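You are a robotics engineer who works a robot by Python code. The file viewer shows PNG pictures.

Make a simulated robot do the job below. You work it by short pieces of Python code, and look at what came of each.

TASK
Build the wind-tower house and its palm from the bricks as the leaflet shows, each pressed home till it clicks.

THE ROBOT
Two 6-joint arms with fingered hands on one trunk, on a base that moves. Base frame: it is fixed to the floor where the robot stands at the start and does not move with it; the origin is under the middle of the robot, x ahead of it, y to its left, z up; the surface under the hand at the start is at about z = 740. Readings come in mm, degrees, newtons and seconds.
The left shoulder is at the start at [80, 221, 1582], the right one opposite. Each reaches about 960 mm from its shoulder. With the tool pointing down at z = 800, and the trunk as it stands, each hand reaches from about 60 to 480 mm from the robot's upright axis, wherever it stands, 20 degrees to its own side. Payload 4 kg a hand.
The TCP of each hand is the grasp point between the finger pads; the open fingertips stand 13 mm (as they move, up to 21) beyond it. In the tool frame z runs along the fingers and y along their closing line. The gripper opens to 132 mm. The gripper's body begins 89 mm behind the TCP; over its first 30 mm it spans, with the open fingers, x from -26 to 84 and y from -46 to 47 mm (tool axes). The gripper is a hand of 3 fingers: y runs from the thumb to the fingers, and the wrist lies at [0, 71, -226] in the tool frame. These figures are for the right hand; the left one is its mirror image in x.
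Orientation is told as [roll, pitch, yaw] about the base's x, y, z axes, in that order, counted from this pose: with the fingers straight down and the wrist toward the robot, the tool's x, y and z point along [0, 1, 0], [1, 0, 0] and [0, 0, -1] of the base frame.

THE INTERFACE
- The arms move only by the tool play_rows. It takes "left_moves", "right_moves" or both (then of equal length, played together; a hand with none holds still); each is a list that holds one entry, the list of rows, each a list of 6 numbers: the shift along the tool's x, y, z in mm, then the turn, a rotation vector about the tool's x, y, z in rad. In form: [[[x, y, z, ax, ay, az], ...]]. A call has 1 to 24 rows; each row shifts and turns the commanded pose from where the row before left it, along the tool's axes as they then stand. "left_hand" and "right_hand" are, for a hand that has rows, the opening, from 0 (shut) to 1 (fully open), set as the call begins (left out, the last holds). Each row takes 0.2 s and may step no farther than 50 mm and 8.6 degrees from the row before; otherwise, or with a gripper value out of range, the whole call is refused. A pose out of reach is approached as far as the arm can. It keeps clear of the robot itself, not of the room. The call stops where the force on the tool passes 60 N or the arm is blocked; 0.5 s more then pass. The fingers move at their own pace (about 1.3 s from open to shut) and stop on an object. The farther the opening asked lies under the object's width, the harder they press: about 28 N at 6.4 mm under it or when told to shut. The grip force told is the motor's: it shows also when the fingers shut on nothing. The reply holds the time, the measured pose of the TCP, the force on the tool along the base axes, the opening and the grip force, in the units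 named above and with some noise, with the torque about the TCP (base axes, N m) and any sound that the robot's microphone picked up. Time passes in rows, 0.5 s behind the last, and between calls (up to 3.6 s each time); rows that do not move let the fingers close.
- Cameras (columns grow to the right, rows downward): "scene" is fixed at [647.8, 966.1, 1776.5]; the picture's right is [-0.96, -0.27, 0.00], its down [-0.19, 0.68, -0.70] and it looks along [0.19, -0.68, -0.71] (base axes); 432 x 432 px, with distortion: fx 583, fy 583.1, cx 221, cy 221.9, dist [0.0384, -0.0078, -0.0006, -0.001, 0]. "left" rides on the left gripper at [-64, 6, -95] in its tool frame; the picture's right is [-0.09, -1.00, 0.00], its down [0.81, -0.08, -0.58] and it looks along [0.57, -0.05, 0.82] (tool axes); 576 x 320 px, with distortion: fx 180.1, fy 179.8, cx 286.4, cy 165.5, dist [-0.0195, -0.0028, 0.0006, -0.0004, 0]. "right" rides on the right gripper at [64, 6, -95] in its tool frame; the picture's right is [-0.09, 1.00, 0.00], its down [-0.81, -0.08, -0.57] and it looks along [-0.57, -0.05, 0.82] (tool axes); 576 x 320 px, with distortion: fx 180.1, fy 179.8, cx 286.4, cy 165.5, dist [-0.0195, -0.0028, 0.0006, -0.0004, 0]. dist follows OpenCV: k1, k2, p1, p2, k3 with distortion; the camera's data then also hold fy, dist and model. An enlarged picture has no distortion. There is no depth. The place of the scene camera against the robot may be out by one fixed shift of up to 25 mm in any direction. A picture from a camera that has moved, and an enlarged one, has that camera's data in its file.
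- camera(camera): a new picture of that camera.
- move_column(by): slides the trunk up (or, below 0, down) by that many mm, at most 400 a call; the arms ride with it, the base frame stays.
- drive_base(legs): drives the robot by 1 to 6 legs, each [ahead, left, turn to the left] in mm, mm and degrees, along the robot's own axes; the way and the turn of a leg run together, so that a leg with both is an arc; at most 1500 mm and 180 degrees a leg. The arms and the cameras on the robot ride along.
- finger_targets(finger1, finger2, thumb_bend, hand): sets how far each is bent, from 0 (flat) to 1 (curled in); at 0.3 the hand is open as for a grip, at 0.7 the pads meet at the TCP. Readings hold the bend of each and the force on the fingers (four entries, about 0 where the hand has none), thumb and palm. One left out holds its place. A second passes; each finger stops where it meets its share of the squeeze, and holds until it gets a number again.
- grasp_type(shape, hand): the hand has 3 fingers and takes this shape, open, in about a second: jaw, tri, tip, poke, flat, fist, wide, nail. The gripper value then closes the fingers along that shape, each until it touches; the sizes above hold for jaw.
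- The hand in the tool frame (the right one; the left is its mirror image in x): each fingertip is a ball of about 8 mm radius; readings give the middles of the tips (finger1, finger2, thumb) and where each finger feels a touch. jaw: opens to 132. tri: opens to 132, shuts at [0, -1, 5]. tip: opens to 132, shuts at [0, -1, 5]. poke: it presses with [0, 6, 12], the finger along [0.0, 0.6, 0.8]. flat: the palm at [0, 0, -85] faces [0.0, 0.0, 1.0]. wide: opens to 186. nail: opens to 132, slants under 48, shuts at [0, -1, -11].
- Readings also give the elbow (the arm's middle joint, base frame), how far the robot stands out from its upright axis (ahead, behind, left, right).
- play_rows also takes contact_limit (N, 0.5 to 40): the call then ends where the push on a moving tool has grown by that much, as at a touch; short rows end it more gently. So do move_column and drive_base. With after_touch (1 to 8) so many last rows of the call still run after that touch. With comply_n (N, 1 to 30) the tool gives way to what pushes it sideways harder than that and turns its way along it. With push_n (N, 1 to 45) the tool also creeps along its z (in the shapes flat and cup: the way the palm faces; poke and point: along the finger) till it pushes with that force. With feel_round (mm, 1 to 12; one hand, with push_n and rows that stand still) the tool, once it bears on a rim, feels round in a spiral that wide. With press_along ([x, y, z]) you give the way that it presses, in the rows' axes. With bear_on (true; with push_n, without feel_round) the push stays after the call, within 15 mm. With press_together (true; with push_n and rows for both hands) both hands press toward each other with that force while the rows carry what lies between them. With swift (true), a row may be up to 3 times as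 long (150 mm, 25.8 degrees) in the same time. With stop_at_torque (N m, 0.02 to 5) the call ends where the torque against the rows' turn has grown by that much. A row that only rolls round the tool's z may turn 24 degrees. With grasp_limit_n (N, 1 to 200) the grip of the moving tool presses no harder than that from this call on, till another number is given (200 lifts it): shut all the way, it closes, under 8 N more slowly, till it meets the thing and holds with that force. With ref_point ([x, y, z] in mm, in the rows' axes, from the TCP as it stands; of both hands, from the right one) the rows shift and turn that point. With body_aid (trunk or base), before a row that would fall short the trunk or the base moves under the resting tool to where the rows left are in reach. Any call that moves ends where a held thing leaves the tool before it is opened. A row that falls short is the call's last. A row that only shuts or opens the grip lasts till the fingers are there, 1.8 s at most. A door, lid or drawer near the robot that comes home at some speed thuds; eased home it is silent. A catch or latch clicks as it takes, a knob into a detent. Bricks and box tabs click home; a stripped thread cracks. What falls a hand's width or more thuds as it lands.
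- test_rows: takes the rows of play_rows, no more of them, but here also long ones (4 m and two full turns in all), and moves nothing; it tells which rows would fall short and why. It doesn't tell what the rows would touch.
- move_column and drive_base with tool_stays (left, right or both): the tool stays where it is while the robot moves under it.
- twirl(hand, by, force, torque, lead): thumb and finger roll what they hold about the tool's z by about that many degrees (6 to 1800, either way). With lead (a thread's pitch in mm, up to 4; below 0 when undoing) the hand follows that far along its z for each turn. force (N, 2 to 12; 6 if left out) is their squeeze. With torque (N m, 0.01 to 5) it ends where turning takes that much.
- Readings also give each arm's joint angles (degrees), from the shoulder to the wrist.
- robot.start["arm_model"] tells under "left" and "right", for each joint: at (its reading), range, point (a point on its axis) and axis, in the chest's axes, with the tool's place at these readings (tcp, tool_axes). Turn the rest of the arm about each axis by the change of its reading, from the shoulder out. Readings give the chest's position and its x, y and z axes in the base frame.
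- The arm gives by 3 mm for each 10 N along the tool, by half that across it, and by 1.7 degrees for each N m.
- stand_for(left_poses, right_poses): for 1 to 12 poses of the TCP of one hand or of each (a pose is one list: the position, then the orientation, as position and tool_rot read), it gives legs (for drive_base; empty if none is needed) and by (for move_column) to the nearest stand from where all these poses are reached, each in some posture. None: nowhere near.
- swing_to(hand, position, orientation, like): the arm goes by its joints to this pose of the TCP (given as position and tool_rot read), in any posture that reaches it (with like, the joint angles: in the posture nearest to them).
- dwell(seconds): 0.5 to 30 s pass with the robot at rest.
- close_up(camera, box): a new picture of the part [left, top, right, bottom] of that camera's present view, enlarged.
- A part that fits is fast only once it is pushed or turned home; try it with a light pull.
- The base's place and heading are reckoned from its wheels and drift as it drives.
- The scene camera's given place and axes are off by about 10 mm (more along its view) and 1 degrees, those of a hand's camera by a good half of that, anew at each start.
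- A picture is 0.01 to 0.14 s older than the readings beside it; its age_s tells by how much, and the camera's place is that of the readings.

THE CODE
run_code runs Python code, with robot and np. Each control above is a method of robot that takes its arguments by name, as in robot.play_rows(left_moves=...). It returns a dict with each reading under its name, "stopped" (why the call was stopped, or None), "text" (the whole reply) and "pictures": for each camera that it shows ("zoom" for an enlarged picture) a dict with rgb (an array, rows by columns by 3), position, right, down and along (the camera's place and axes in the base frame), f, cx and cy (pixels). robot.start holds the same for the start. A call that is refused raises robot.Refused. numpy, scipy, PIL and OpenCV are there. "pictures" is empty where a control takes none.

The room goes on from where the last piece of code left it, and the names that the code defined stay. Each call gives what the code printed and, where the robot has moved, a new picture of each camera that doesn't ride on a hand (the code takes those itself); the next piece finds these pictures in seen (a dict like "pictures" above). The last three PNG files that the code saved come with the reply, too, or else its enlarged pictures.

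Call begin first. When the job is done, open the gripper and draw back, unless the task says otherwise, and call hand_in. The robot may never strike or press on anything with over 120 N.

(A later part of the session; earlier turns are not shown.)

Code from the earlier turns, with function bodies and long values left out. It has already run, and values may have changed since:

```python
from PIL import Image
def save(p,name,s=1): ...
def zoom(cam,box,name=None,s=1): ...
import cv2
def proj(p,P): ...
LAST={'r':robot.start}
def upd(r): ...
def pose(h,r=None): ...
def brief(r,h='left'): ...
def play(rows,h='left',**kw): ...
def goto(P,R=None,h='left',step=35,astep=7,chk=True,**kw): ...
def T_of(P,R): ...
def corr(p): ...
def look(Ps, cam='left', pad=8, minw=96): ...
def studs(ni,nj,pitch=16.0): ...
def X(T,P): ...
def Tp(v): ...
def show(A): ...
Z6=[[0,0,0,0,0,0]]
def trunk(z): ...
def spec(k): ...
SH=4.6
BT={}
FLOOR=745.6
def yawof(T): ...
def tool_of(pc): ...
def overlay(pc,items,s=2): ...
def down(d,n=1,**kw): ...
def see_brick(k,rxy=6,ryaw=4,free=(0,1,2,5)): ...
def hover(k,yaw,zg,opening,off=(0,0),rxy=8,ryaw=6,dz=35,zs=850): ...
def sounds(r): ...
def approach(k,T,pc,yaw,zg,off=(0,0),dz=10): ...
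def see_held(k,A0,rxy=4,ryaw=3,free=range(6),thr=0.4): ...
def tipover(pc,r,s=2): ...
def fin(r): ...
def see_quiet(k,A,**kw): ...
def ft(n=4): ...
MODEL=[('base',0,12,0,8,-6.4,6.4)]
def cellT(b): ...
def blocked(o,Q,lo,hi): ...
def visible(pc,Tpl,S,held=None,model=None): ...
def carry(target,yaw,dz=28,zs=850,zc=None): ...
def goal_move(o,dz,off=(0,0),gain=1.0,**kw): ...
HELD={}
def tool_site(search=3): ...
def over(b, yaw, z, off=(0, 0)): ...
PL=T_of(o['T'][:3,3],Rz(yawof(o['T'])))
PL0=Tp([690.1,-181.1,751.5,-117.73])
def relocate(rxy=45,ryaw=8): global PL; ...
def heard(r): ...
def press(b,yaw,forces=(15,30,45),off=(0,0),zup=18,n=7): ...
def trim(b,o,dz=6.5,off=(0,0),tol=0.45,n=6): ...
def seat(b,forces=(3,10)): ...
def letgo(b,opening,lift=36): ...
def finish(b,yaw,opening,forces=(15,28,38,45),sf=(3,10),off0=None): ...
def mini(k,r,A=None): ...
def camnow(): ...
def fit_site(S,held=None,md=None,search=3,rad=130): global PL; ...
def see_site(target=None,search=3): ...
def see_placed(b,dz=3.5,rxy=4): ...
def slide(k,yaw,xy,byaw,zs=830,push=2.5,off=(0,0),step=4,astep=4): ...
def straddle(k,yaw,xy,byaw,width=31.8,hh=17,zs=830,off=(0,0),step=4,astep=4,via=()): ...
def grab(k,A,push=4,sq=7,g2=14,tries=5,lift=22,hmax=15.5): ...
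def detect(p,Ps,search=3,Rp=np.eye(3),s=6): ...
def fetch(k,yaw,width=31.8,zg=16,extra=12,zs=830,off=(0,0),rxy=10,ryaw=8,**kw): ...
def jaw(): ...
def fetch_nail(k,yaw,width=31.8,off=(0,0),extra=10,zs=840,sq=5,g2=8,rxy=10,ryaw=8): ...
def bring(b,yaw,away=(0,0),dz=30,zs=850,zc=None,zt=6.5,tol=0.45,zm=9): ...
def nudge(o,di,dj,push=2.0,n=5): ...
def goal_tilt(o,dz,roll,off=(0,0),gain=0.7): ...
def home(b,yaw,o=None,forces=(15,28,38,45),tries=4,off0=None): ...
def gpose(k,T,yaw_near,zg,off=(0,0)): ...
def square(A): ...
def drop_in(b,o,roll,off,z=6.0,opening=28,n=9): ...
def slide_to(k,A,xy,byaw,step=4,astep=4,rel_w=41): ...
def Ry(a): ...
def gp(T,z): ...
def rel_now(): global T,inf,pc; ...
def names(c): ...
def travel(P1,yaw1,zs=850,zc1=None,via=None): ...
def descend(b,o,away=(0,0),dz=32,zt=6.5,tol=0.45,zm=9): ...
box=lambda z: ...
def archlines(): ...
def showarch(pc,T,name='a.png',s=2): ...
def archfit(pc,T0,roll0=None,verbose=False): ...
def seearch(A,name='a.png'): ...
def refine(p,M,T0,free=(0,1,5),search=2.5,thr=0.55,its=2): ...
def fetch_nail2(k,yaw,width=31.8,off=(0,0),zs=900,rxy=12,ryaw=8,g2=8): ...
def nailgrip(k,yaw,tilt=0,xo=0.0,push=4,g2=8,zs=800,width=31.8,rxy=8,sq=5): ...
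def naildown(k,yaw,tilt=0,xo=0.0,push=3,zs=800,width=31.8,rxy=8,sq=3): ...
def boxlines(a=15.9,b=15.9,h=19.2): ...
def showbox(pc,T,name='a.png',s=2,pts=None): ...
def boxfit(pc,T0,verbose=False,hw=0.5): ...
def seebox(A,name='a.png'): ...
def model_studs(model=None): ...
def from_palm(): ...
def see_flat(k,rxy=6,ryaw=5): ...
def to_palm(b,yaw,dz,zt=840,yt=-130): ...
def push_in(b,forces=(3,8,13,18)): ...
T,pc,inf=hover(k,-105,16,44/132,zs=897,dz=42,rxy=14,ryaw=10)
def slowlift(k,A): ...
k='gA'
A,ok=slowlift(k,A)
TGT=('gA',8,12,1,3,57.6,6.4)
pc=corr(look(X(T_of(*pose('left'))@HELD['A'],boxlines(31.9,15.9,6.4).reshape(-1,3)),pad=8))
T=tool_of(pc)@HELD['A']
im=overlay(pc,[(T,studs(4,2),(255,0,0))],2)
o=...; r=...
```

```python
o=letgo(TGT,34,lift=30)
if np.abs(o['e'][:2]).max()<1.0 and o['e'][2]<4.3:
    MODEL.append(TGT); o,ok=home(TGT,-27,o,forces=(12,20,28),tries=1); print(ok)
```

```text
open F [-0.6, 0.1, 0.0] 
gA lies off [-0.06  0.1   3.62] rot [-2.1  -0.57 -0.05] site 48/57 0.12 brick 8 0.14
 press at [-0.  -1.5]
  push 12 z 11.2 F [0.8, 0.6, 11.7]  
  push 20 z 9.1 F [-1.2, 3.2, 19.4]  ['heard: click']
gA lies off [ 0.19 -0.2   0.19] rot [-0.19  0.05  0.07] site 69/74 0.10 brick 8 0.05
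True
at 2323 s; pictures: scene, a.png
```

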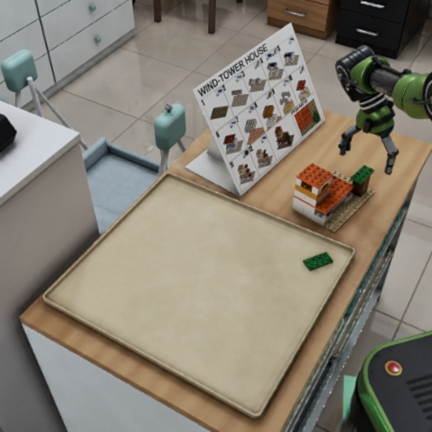

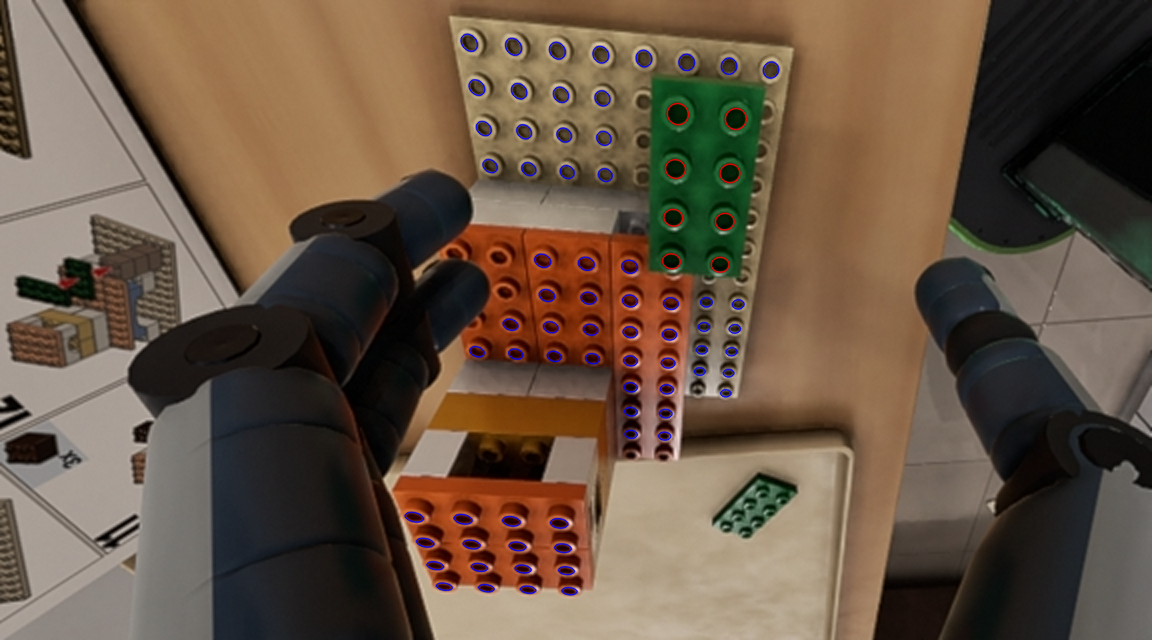

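```python
r=play(Z6*5,hand=44/132); P,R=pose('left'); r=goto(P,60); r=goto([P[0],P[1],897],step=20)
k='gB'; BT[k]=Tp([671,48,756.6,33])
upd(robot.grasp_type(shape='nail',hand='left')); play(Z6*6,hand=42/132)
T,pc,inf=hover(k,123,1,42/132,zs=897,dz=50,rxy=18,ryaw=10); assert inf['n']>=7; BT[k]=T
A=naildown(k,123,tilt=0.7,xo=0,sq=2.5,zs=790,rxy=6)
A,ok=slowlift(k,A); print(ok)
```

```text
trunk 1585.0 margin 38
pos [649.0, -38.5, 897.1] rot [0.1, 0.1, 102.1] F [-0.2, 0.5, 0.3] w 42.5 gf 0.1 q [45.3, -25.6, 0.0, 103.8, 40.1, -64.7, 102.3]
Traceback (most recent call last):
  File "code213", line 4, in <module>
    T,pc,inf=hover(k,123,1,42/132,zs=897,dz=50,rxy=18,ryaw=10); assert inf['n']>=7; BT[k]=T
             ~~~~~^^^^^^^^^^^^^^^^^^^^^^^^^^^^^^^^^^^^^^^^^^^^
  File "code31", line 30, in hover
    travel(P+[0,0,dz],R2rpy(R)[2],zs,zc)
    ~~~~~~^^^^^^^^^^^^^^^^^^^^^^^^^^^^^^
  File "code145", line 16, in travel
    return _travel0(P1,yaw1,zs,zc1,via)
  File "code29", line 68, in travel
    if err>8: brief(r); raise RuntimeError('fell short %.0f'%err)
                        ^^^^^^^^^^^^^^^^^^^^^^^^^^^^^^^^^^^^^^^^^
RuntimeError: fell short 134
at 2335 s; pictures: scene
```

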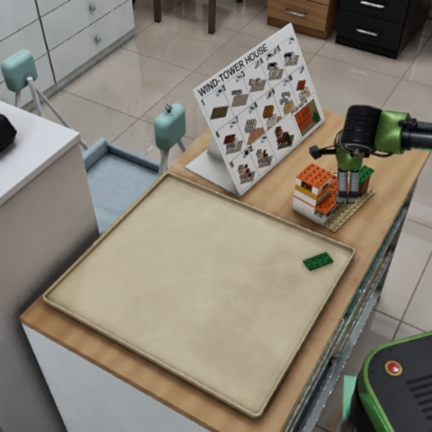

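```python
print(LAST['r']['text'][:1500])
```

```text
time_s: 2335.2
left_position: [649.0, -38.5, 897.1]
left_tool_rot: [0.1, 0.1, 102.1]
left_wrist_force: [-0.2, 0.5, 0.3]
left_ft_torque: [0.01, 0.01, 0.01]
left_grip_width: 42.5
left_gripper_force: 0.1
left_shape: nail
left_bend: [0.61, 0.61, 0.48]
left_finger forces: [0.0, 0.0, 0.0, 0.0, 0.0, 0.1]
left_fingertips: [[-11.8, 28.4, -11.2], [12.3, 29.6, -10.2], [-0.2, -30.3, -11.5]]
left_joint angles: [45.3, -25.6, 0.0, 103.8, 40.1, -64.7, 102.3]
left_elbow: [315.4, 108.1, 1231.3]
left hand out of reach, approached as far as the arm can: row 8 (row 8: the arm would meet the robot's body; short by 15.0 mm and 4.0 degrees)
right_position: [16.6, -462.9, 840.7]
right_tool_rot: [0.1, -5.2, -98.9]
right_wrist_force: [0.3, -0.7, -0.3]
right_ft_torque: [-0.01, -0.02, 0.0]
right_grip_width: 25.5
right_gripper_force: 0.1
right_shape: jaw
right_bend: [0.62, 0.62, 0.62]
right_finger forces: [0.0, 0.0, 0.0, 0.0, 0.0, 0.0]
right_fingertips: [[11.8, 21.1, 4.7], [-12.2, 21.3, 5.5], [-0.4, -21.7, 3.9]]
right_joint angles: [39.9, 2.0, 0.0, 70.5, 0.2, -107.3, 0.2]
right_elbow: [53.9, -202.5, 1210.9]
left joints allow a turn about the tool's z of: [90.0, 0.0]
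trunk travel left (down, up): [-837.0, 3.0]
robot x, y, heading: [212.2, 33.7, -58.7]
stands out: [428.0, 290.0, 428.0, 521.0]
chest position: [210.0, 31.0, 1583.8]
chest axes: [[0.5192, -0.8547, -0.001], [0.8547, 0.5192, 0.0004], [0.0002, -0.0011, 1.0]]
at 2335 s; pictures: none, as the robot has not moved
```

```python
r=goto([760,60,897],85); r=goto([780,90,825],step=25); r=goto([780,90,820],-57); brief(r)
T,pc,inf=hover(k,-57,1,42/132,zs=820,dz=50,rxy=18,ryaw=10); assert inf['n']>=7; BT[k]=T
save(robot.camera(camera='left')['pictures']['left'],'b.png',1)
A=naildown(k,-57,tilt=0.7,xo=0,sq=2.5,zs=790,rxy=6)
A,ok=slowlift(k,A); print(ok)
```

```text
pos [780.7, 91.0, 820.9] rot [-0.4, 0.0, -57.0] F [-0.3, 0.6, -0.3] w 42.5 gf 0.0 q [51.9, 6.9, 0.0, 59.6, -29.5, -94.3, -45.3]
trunk 1585.0 margin 14
brick [1.2 0.8 0.3] 39.5 n 8 rms 0.05 sc 0.52
trunk 1585.0 margin 14
brick [-0.6 -0.6 -0.8] 39.6 n 8 rms 0.05 sc 0.51
to go [-1.1  0.  10.4] [-0.  -0.1  0.1] n 8 rms 0.19
brick in tool [ 0.2  0.5 -7.7] F [-0.4, 0.3, -0.3]
h [8.5 7.4 9.1] xy [0.5 0.5] tilt [-0.3 -0.3] up -0.3 n8/0.19 w 42.6 sp 59.3 gf 0.0 F [-0.12, -0.04, 0.91] ff [0.0, 0.5, 3.4]  
h [9.1 8.1 9.6] xy [ 0.7 -0.4] tilt [-0.5 -0.3] up -0.4 n8/0.22 w 29.4 sp 46.3 gf 0.8 F [-0.6, -0.05, 3.12] ff [0.1, 0.3, 2.9]  
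h [ 8.1  8.5 10.2] xy [ 0.5 -0.6] tilt [-0.4 -0.2] up -0.3 n8/0.21 w 28.9 sp 45.9 gf 2.9 F [-0.35, -0.14, 3.0] ff [0.7, 0.8, 2.7]  
h [ 8.2  8.6 10.2] xy [ 0.9 -0.5] tilt [-0.5 -0.2] up -0.4 n8/0.21 w 28.6 sp 44.5 gf 2.4 F [0.6, 0.4, 0.1] ff [0.7, 0.8, 1.6]  
h [ 8.5  9.  11.6] xy [ 0.8 -1. ] tilt [-0.4 -0.8] up 0.3 n8/0.14 w 28.2 sp 45.3 gf 3.2 F [-0.8, -0.2, -0.3] ff [0.5, 0.7, 1.2]  
h [ 9.   9.3 12.1] xy [ 0.7 -1.5] tilt [-0.7 -2.7] up 0.8 n8/0.21 w 26.8 sp 43.3 gf 2.9 F [-0.3, 0.4, 0.5] ff [0.3, 0.4, 0.8]  
h [12.4 11.7 15.4] xy [ 0.5 -1.7] tilt [-0.7 -0.3] up 0.4 n8/0.21 w 23.9 sp 39.3 gf 2.8 F [-1.1, 0.8, 1.1] ff [0.3, 0.5, 0.9]  
h [12.2 11.9 14.8] xy [ 0.3 -2.3] tilt [-0.4 -0.8] up -1.3 n7/0.18 w 22.6 sp 38.1 gf 2.5 F [-0.1, 0.5, 1.0] ff [0.7, 0.5, 1.4]  
h [12.9 11.4 13.9] xy [ 0.3 -2.5] tilt [-0.2 -0.5] up -0.6 n7/0.18 w 21.7 sp 39.2 gf 2.5 F [-0.8, -0.1, 1.1] ff [0.3, 1.3, 1.7]  
h [13.1 11.5 14.1] xy [ 0.5 -2.5] tilt [-0.5 -0.7] up 3.2 n8/0.29 w 21.7 sp 39.2 gf 2.1 F [0.4, 0.1, 0.8] ff [0.3, 1.3, 1.6]  
h [12.4 12.  14.8] xy [ 0.2 -2.6] tilt [-0.7 -1.8] up 3.6 n7/0.19 w 21.4 sp 37.7 gf 5.2 F [0.0, -0.1, -0.13] ff [1.7, 2.4, 4.5]  
True
at 2370 s; pictures: scene, b.png, a.png
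```

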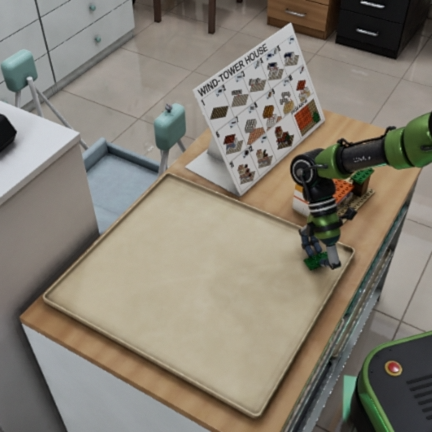

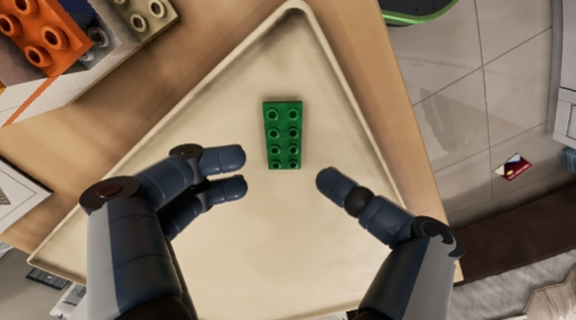

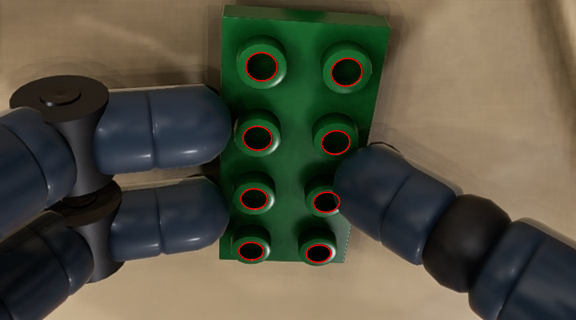

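```python
r=down(-24,4); P,R=pose('left'); r=goto([P[0]+20,P[1]+10,815],step=12); r=goto([P[0]+20,P[1]+10,815],-115,astep=5)
TGT=('gB',9,11,0,4,64.0,6.4)
r=to_palm(TGT,-117,24); o=see_site(TGT)
r=goal_move(o,15,(0,0),step=6); o=see_site(TGT)
r=goal_move(o,9,(0,0),step=5,contact_limit=4); print(r['stopped']); o=see_site(TGT)
o=trim(TGT,o,dz=6.2,off=(0,0),tol=0.45,n=6)
```

```text
off [-0.59  0.3  23.12] rot [ 0.6 -2.6 -0.6] site 43/44 0.12 held 7 0.28 F [ 0.3 -0.6 -0.5] ff 4.4 
off [ 0.33 -0.72 15.08] rot [-0.6  0.5  0.1] site 45/46 0.11 held 6 0.16 F [ 0.2  0.4 -0.1] ff 4.5 
None
off [0.24 0.56 8.69] rot [-0.7  0.2  0. ] site 46/48 0.12 held 6 0.16 F [0.4 0.  0. ] ff 4.4 
off [-0.3  -0.06  6.1 ] rot [-0.1  0.2  0. ] site 45/48 0.12 held 6 0.17 F [0.  0.1 0.2] ff 4.4
at 2385 s; pictures: scene, a.png
```

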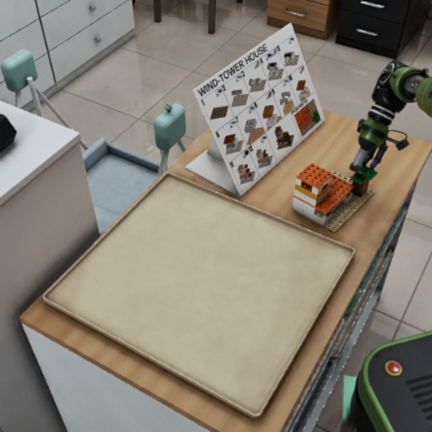

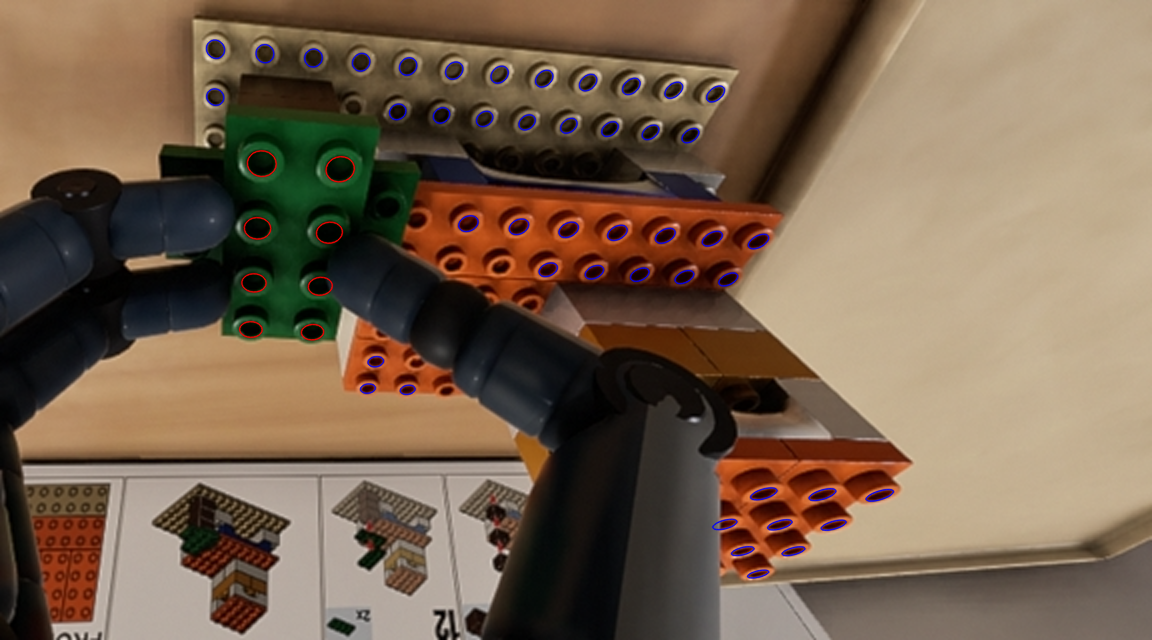

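```python
r=play(Z6*6,push_n=2); o=see_site(TGT)
if o['e'][2]<4.1:
    r=play(Z6*5,push_n=3); o=see_site(TGT)
    o=letgo(TGT,31,lift=30)
    if np.abs(o['e'][:2]).max()<1.0 and o['e'][2]<4.3:
        MODEL.append(TGT); o,ok=home(TGT,-117,o,forces=(12,20,28),tries=1); print(ok)
```

```text
off [-0.05  0.12  3.49] rot [-0.1  0.   0.1] site 47/51 0.13 held 6 0.16 F [ 0.2  0.  -0. ] ff 5.2 
off [-0.16  0.17  3.27] rot [-0.2 -0.8  0. ] site 47/51 0.13 held 6 0.18 F [-0.8 -0.   2.4] ff 5.0 
  open F [-0.2, -0.1, 0.6] 
gB lies off [-0.19  0.02  3.5 ] rot [ 0.27 -1.04  0.01] site 40/42 0.11 brick 8 0.24
 press at [-1.5  0. ]
  push 12 z 11.1 F [-2.1, 0.1, 12.2]  
  push 20 z 7.6 F [-1.6, 3.0, 19.1]  ['heard: click']
gB lies off [0.   0.13 0.16] rot [-0.18  0.37  0.07] site 54/62 0.12 brick 8 0.18
True
at 2409 s; pictures: scene, a.png
```

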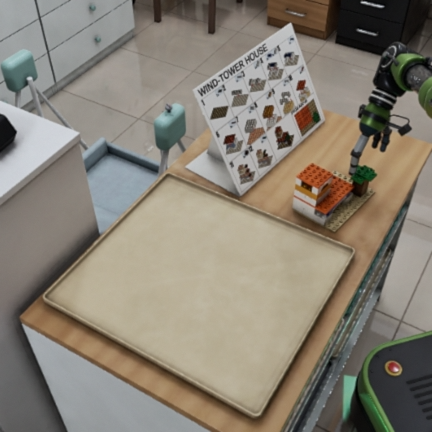

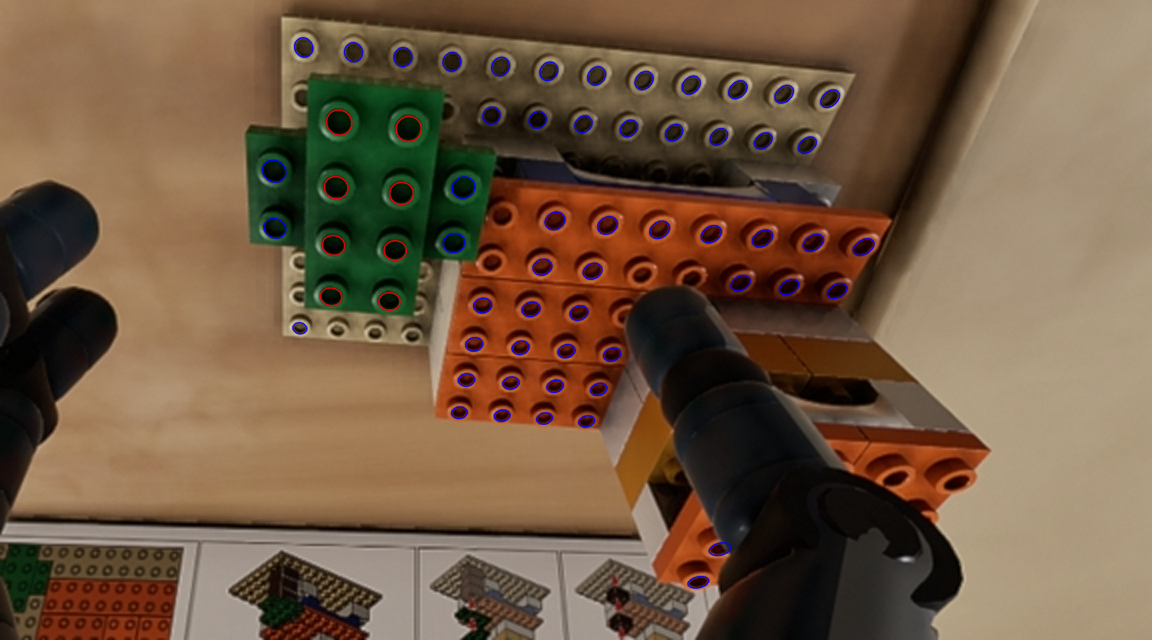

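```python
print('plate moved',(PL[:3,3]-PL0[:3,3]).round(1),round(np.linalg.norm((PL[:3,3]-PL0[:3,3])[:2]),1),round(yawof(PL)-yawof(PL0),1))
r=play([[0,0,-8,0,0,0]]*3); P,R=pose('left'); r=goto(P,-130); r=play(Z6*4,hand=1.0)
r=goto([600,-290,900],-140)
p=zoom('scene',[286,150,382,246],'a.png',2)
s0=robot.start['pictures']['scene']['rgb']; s1=robot.camera(camera='scene')['pictures']['scene']['rgb']
Image.fromarray(np.dstack([s0[...,1],s1[...,1],s1[...,1]]).astype(np.uint8)).resize((864,864),Image.BICUBIC).save('b.png')
p=zoom('scene',[262,112,310,160],'c.png',2)
```

```text
plate moved [-28.7   9.2   0.2] 30.1 1.5
at 2414 s; pictures: scene, a.png, b.png, c.png
```

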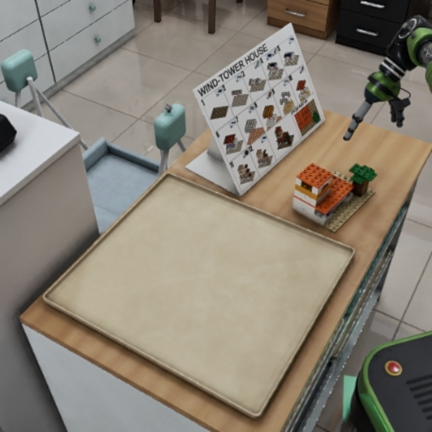

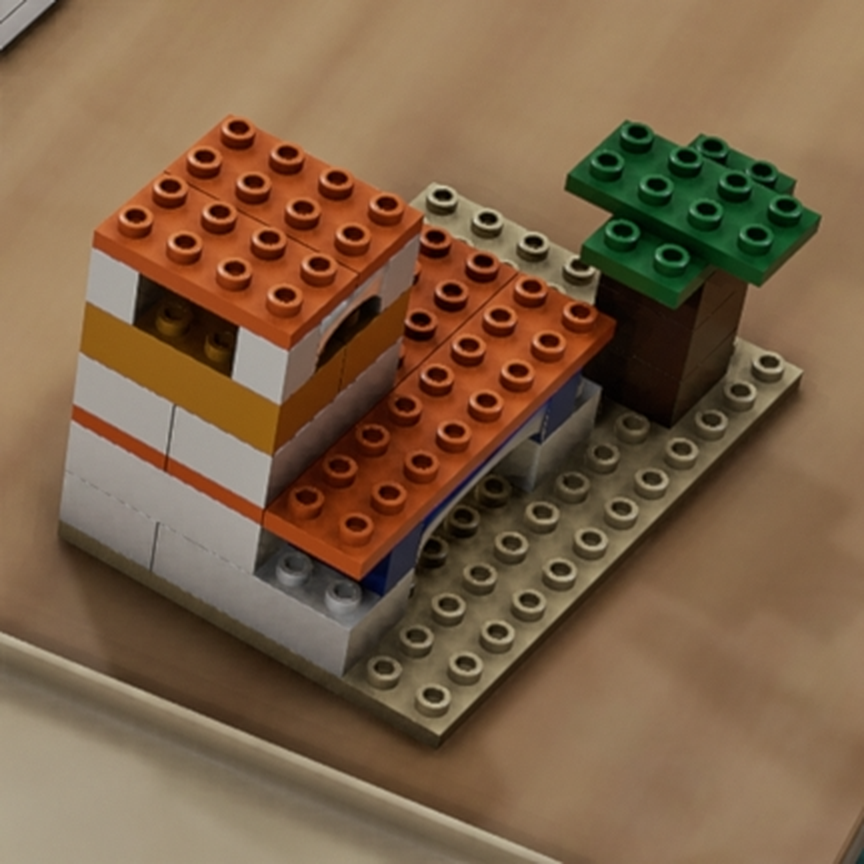

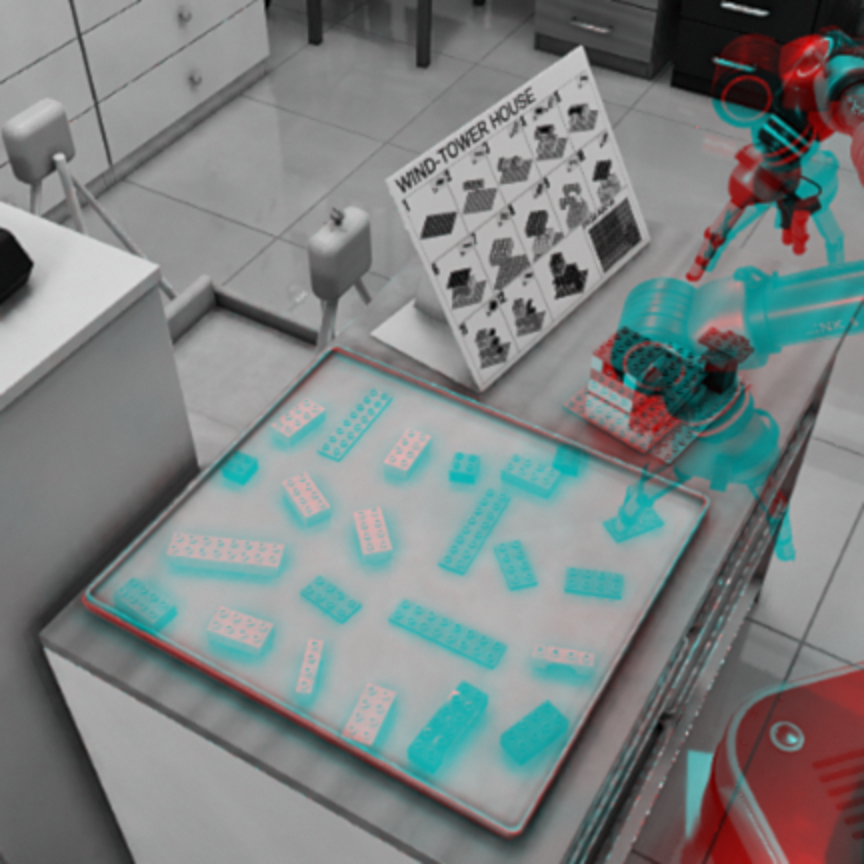

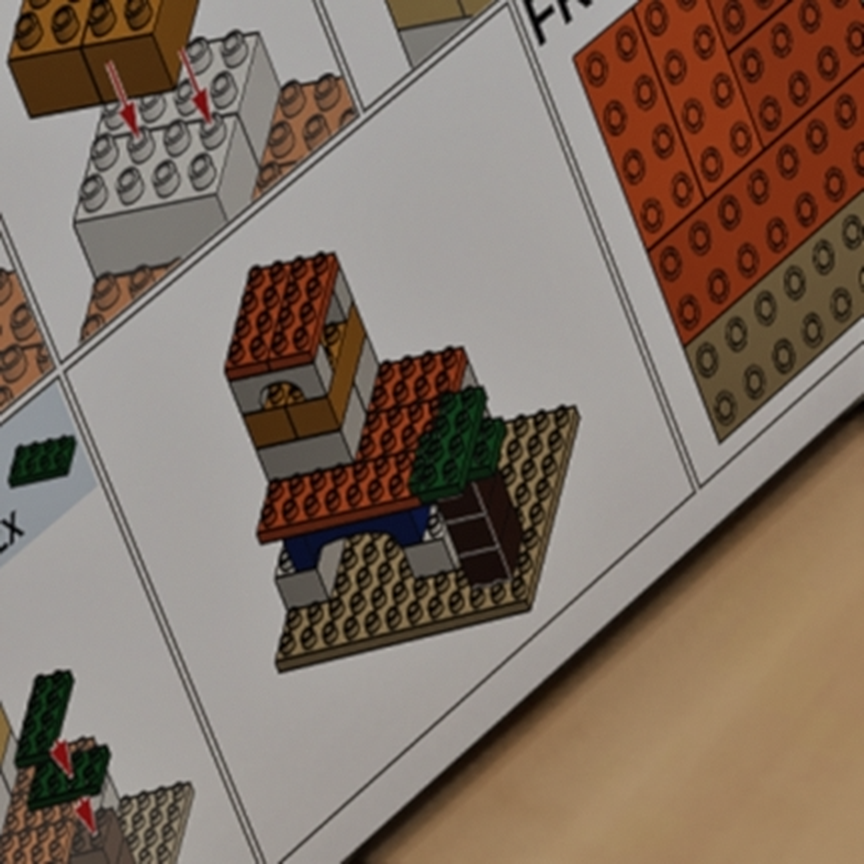

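```python
r=play(Z6*7,h='right',hand=1.0); print(r['right_grip_width'],r['right_wrist_force'],r['left_grip_width'],r['left_position'],r['stopped'])
r=upd(robot.dwell(seconds=5)); print(heard(r))
p=zoom('scene',[340,158,384,202],'a.png',2)
pc=corr(look(X(PL,[[32,-64,0],[96,0,0],[96,-64,70],[32,0,70],[-96,-64,0],[-96,64,108],[-32,64,108]]),pad=8)); save(pc,'b.png',2)
```

```text
131.4 [0.3, -0.1, 0.2] 131.8 [598.7, -288.5, 900.7] None
[]
at 2421 s; pictures: scene, a.png, b.png
```

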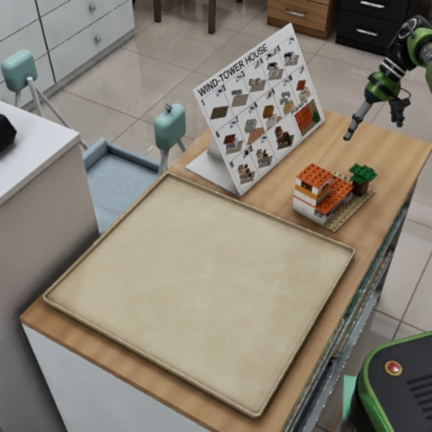

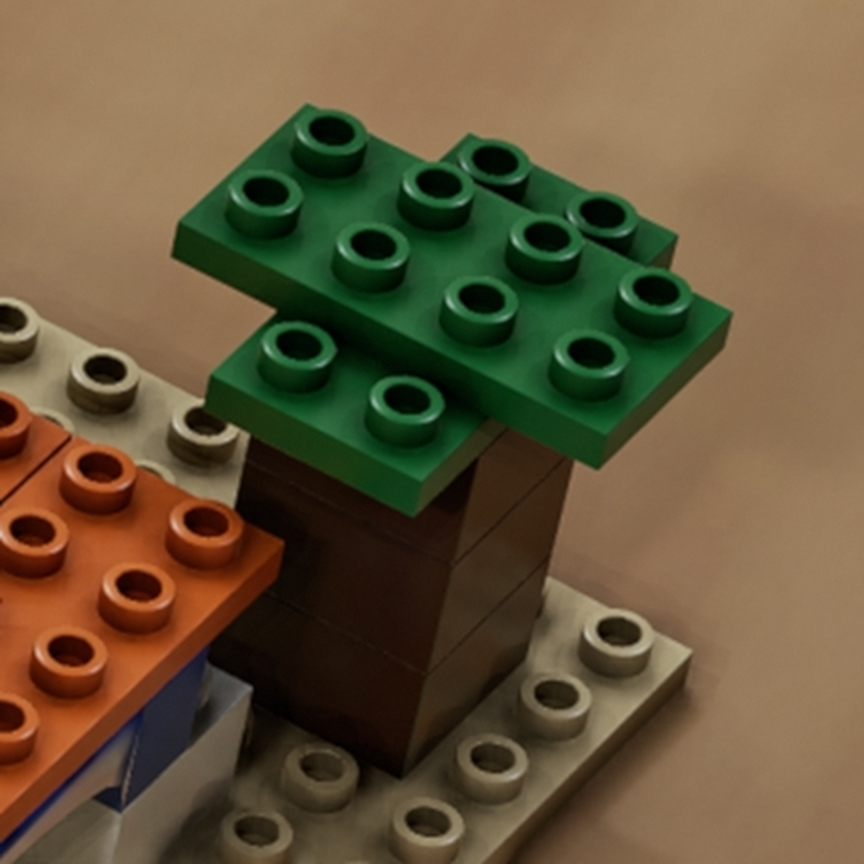

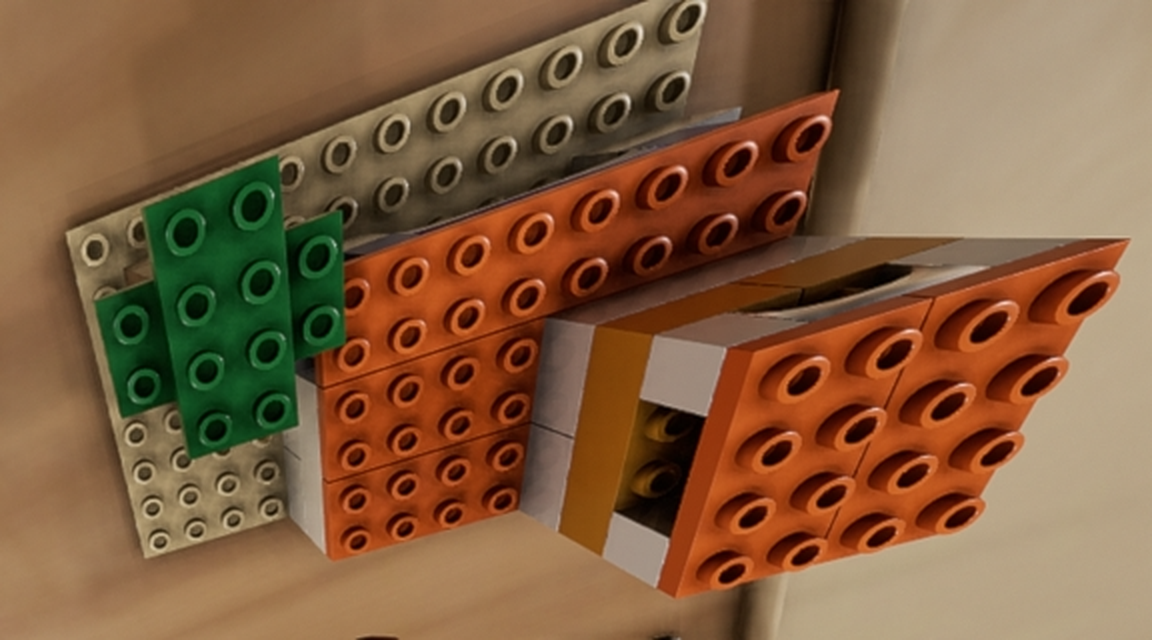

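Request:
hand_in()

```text
Handed in.
```

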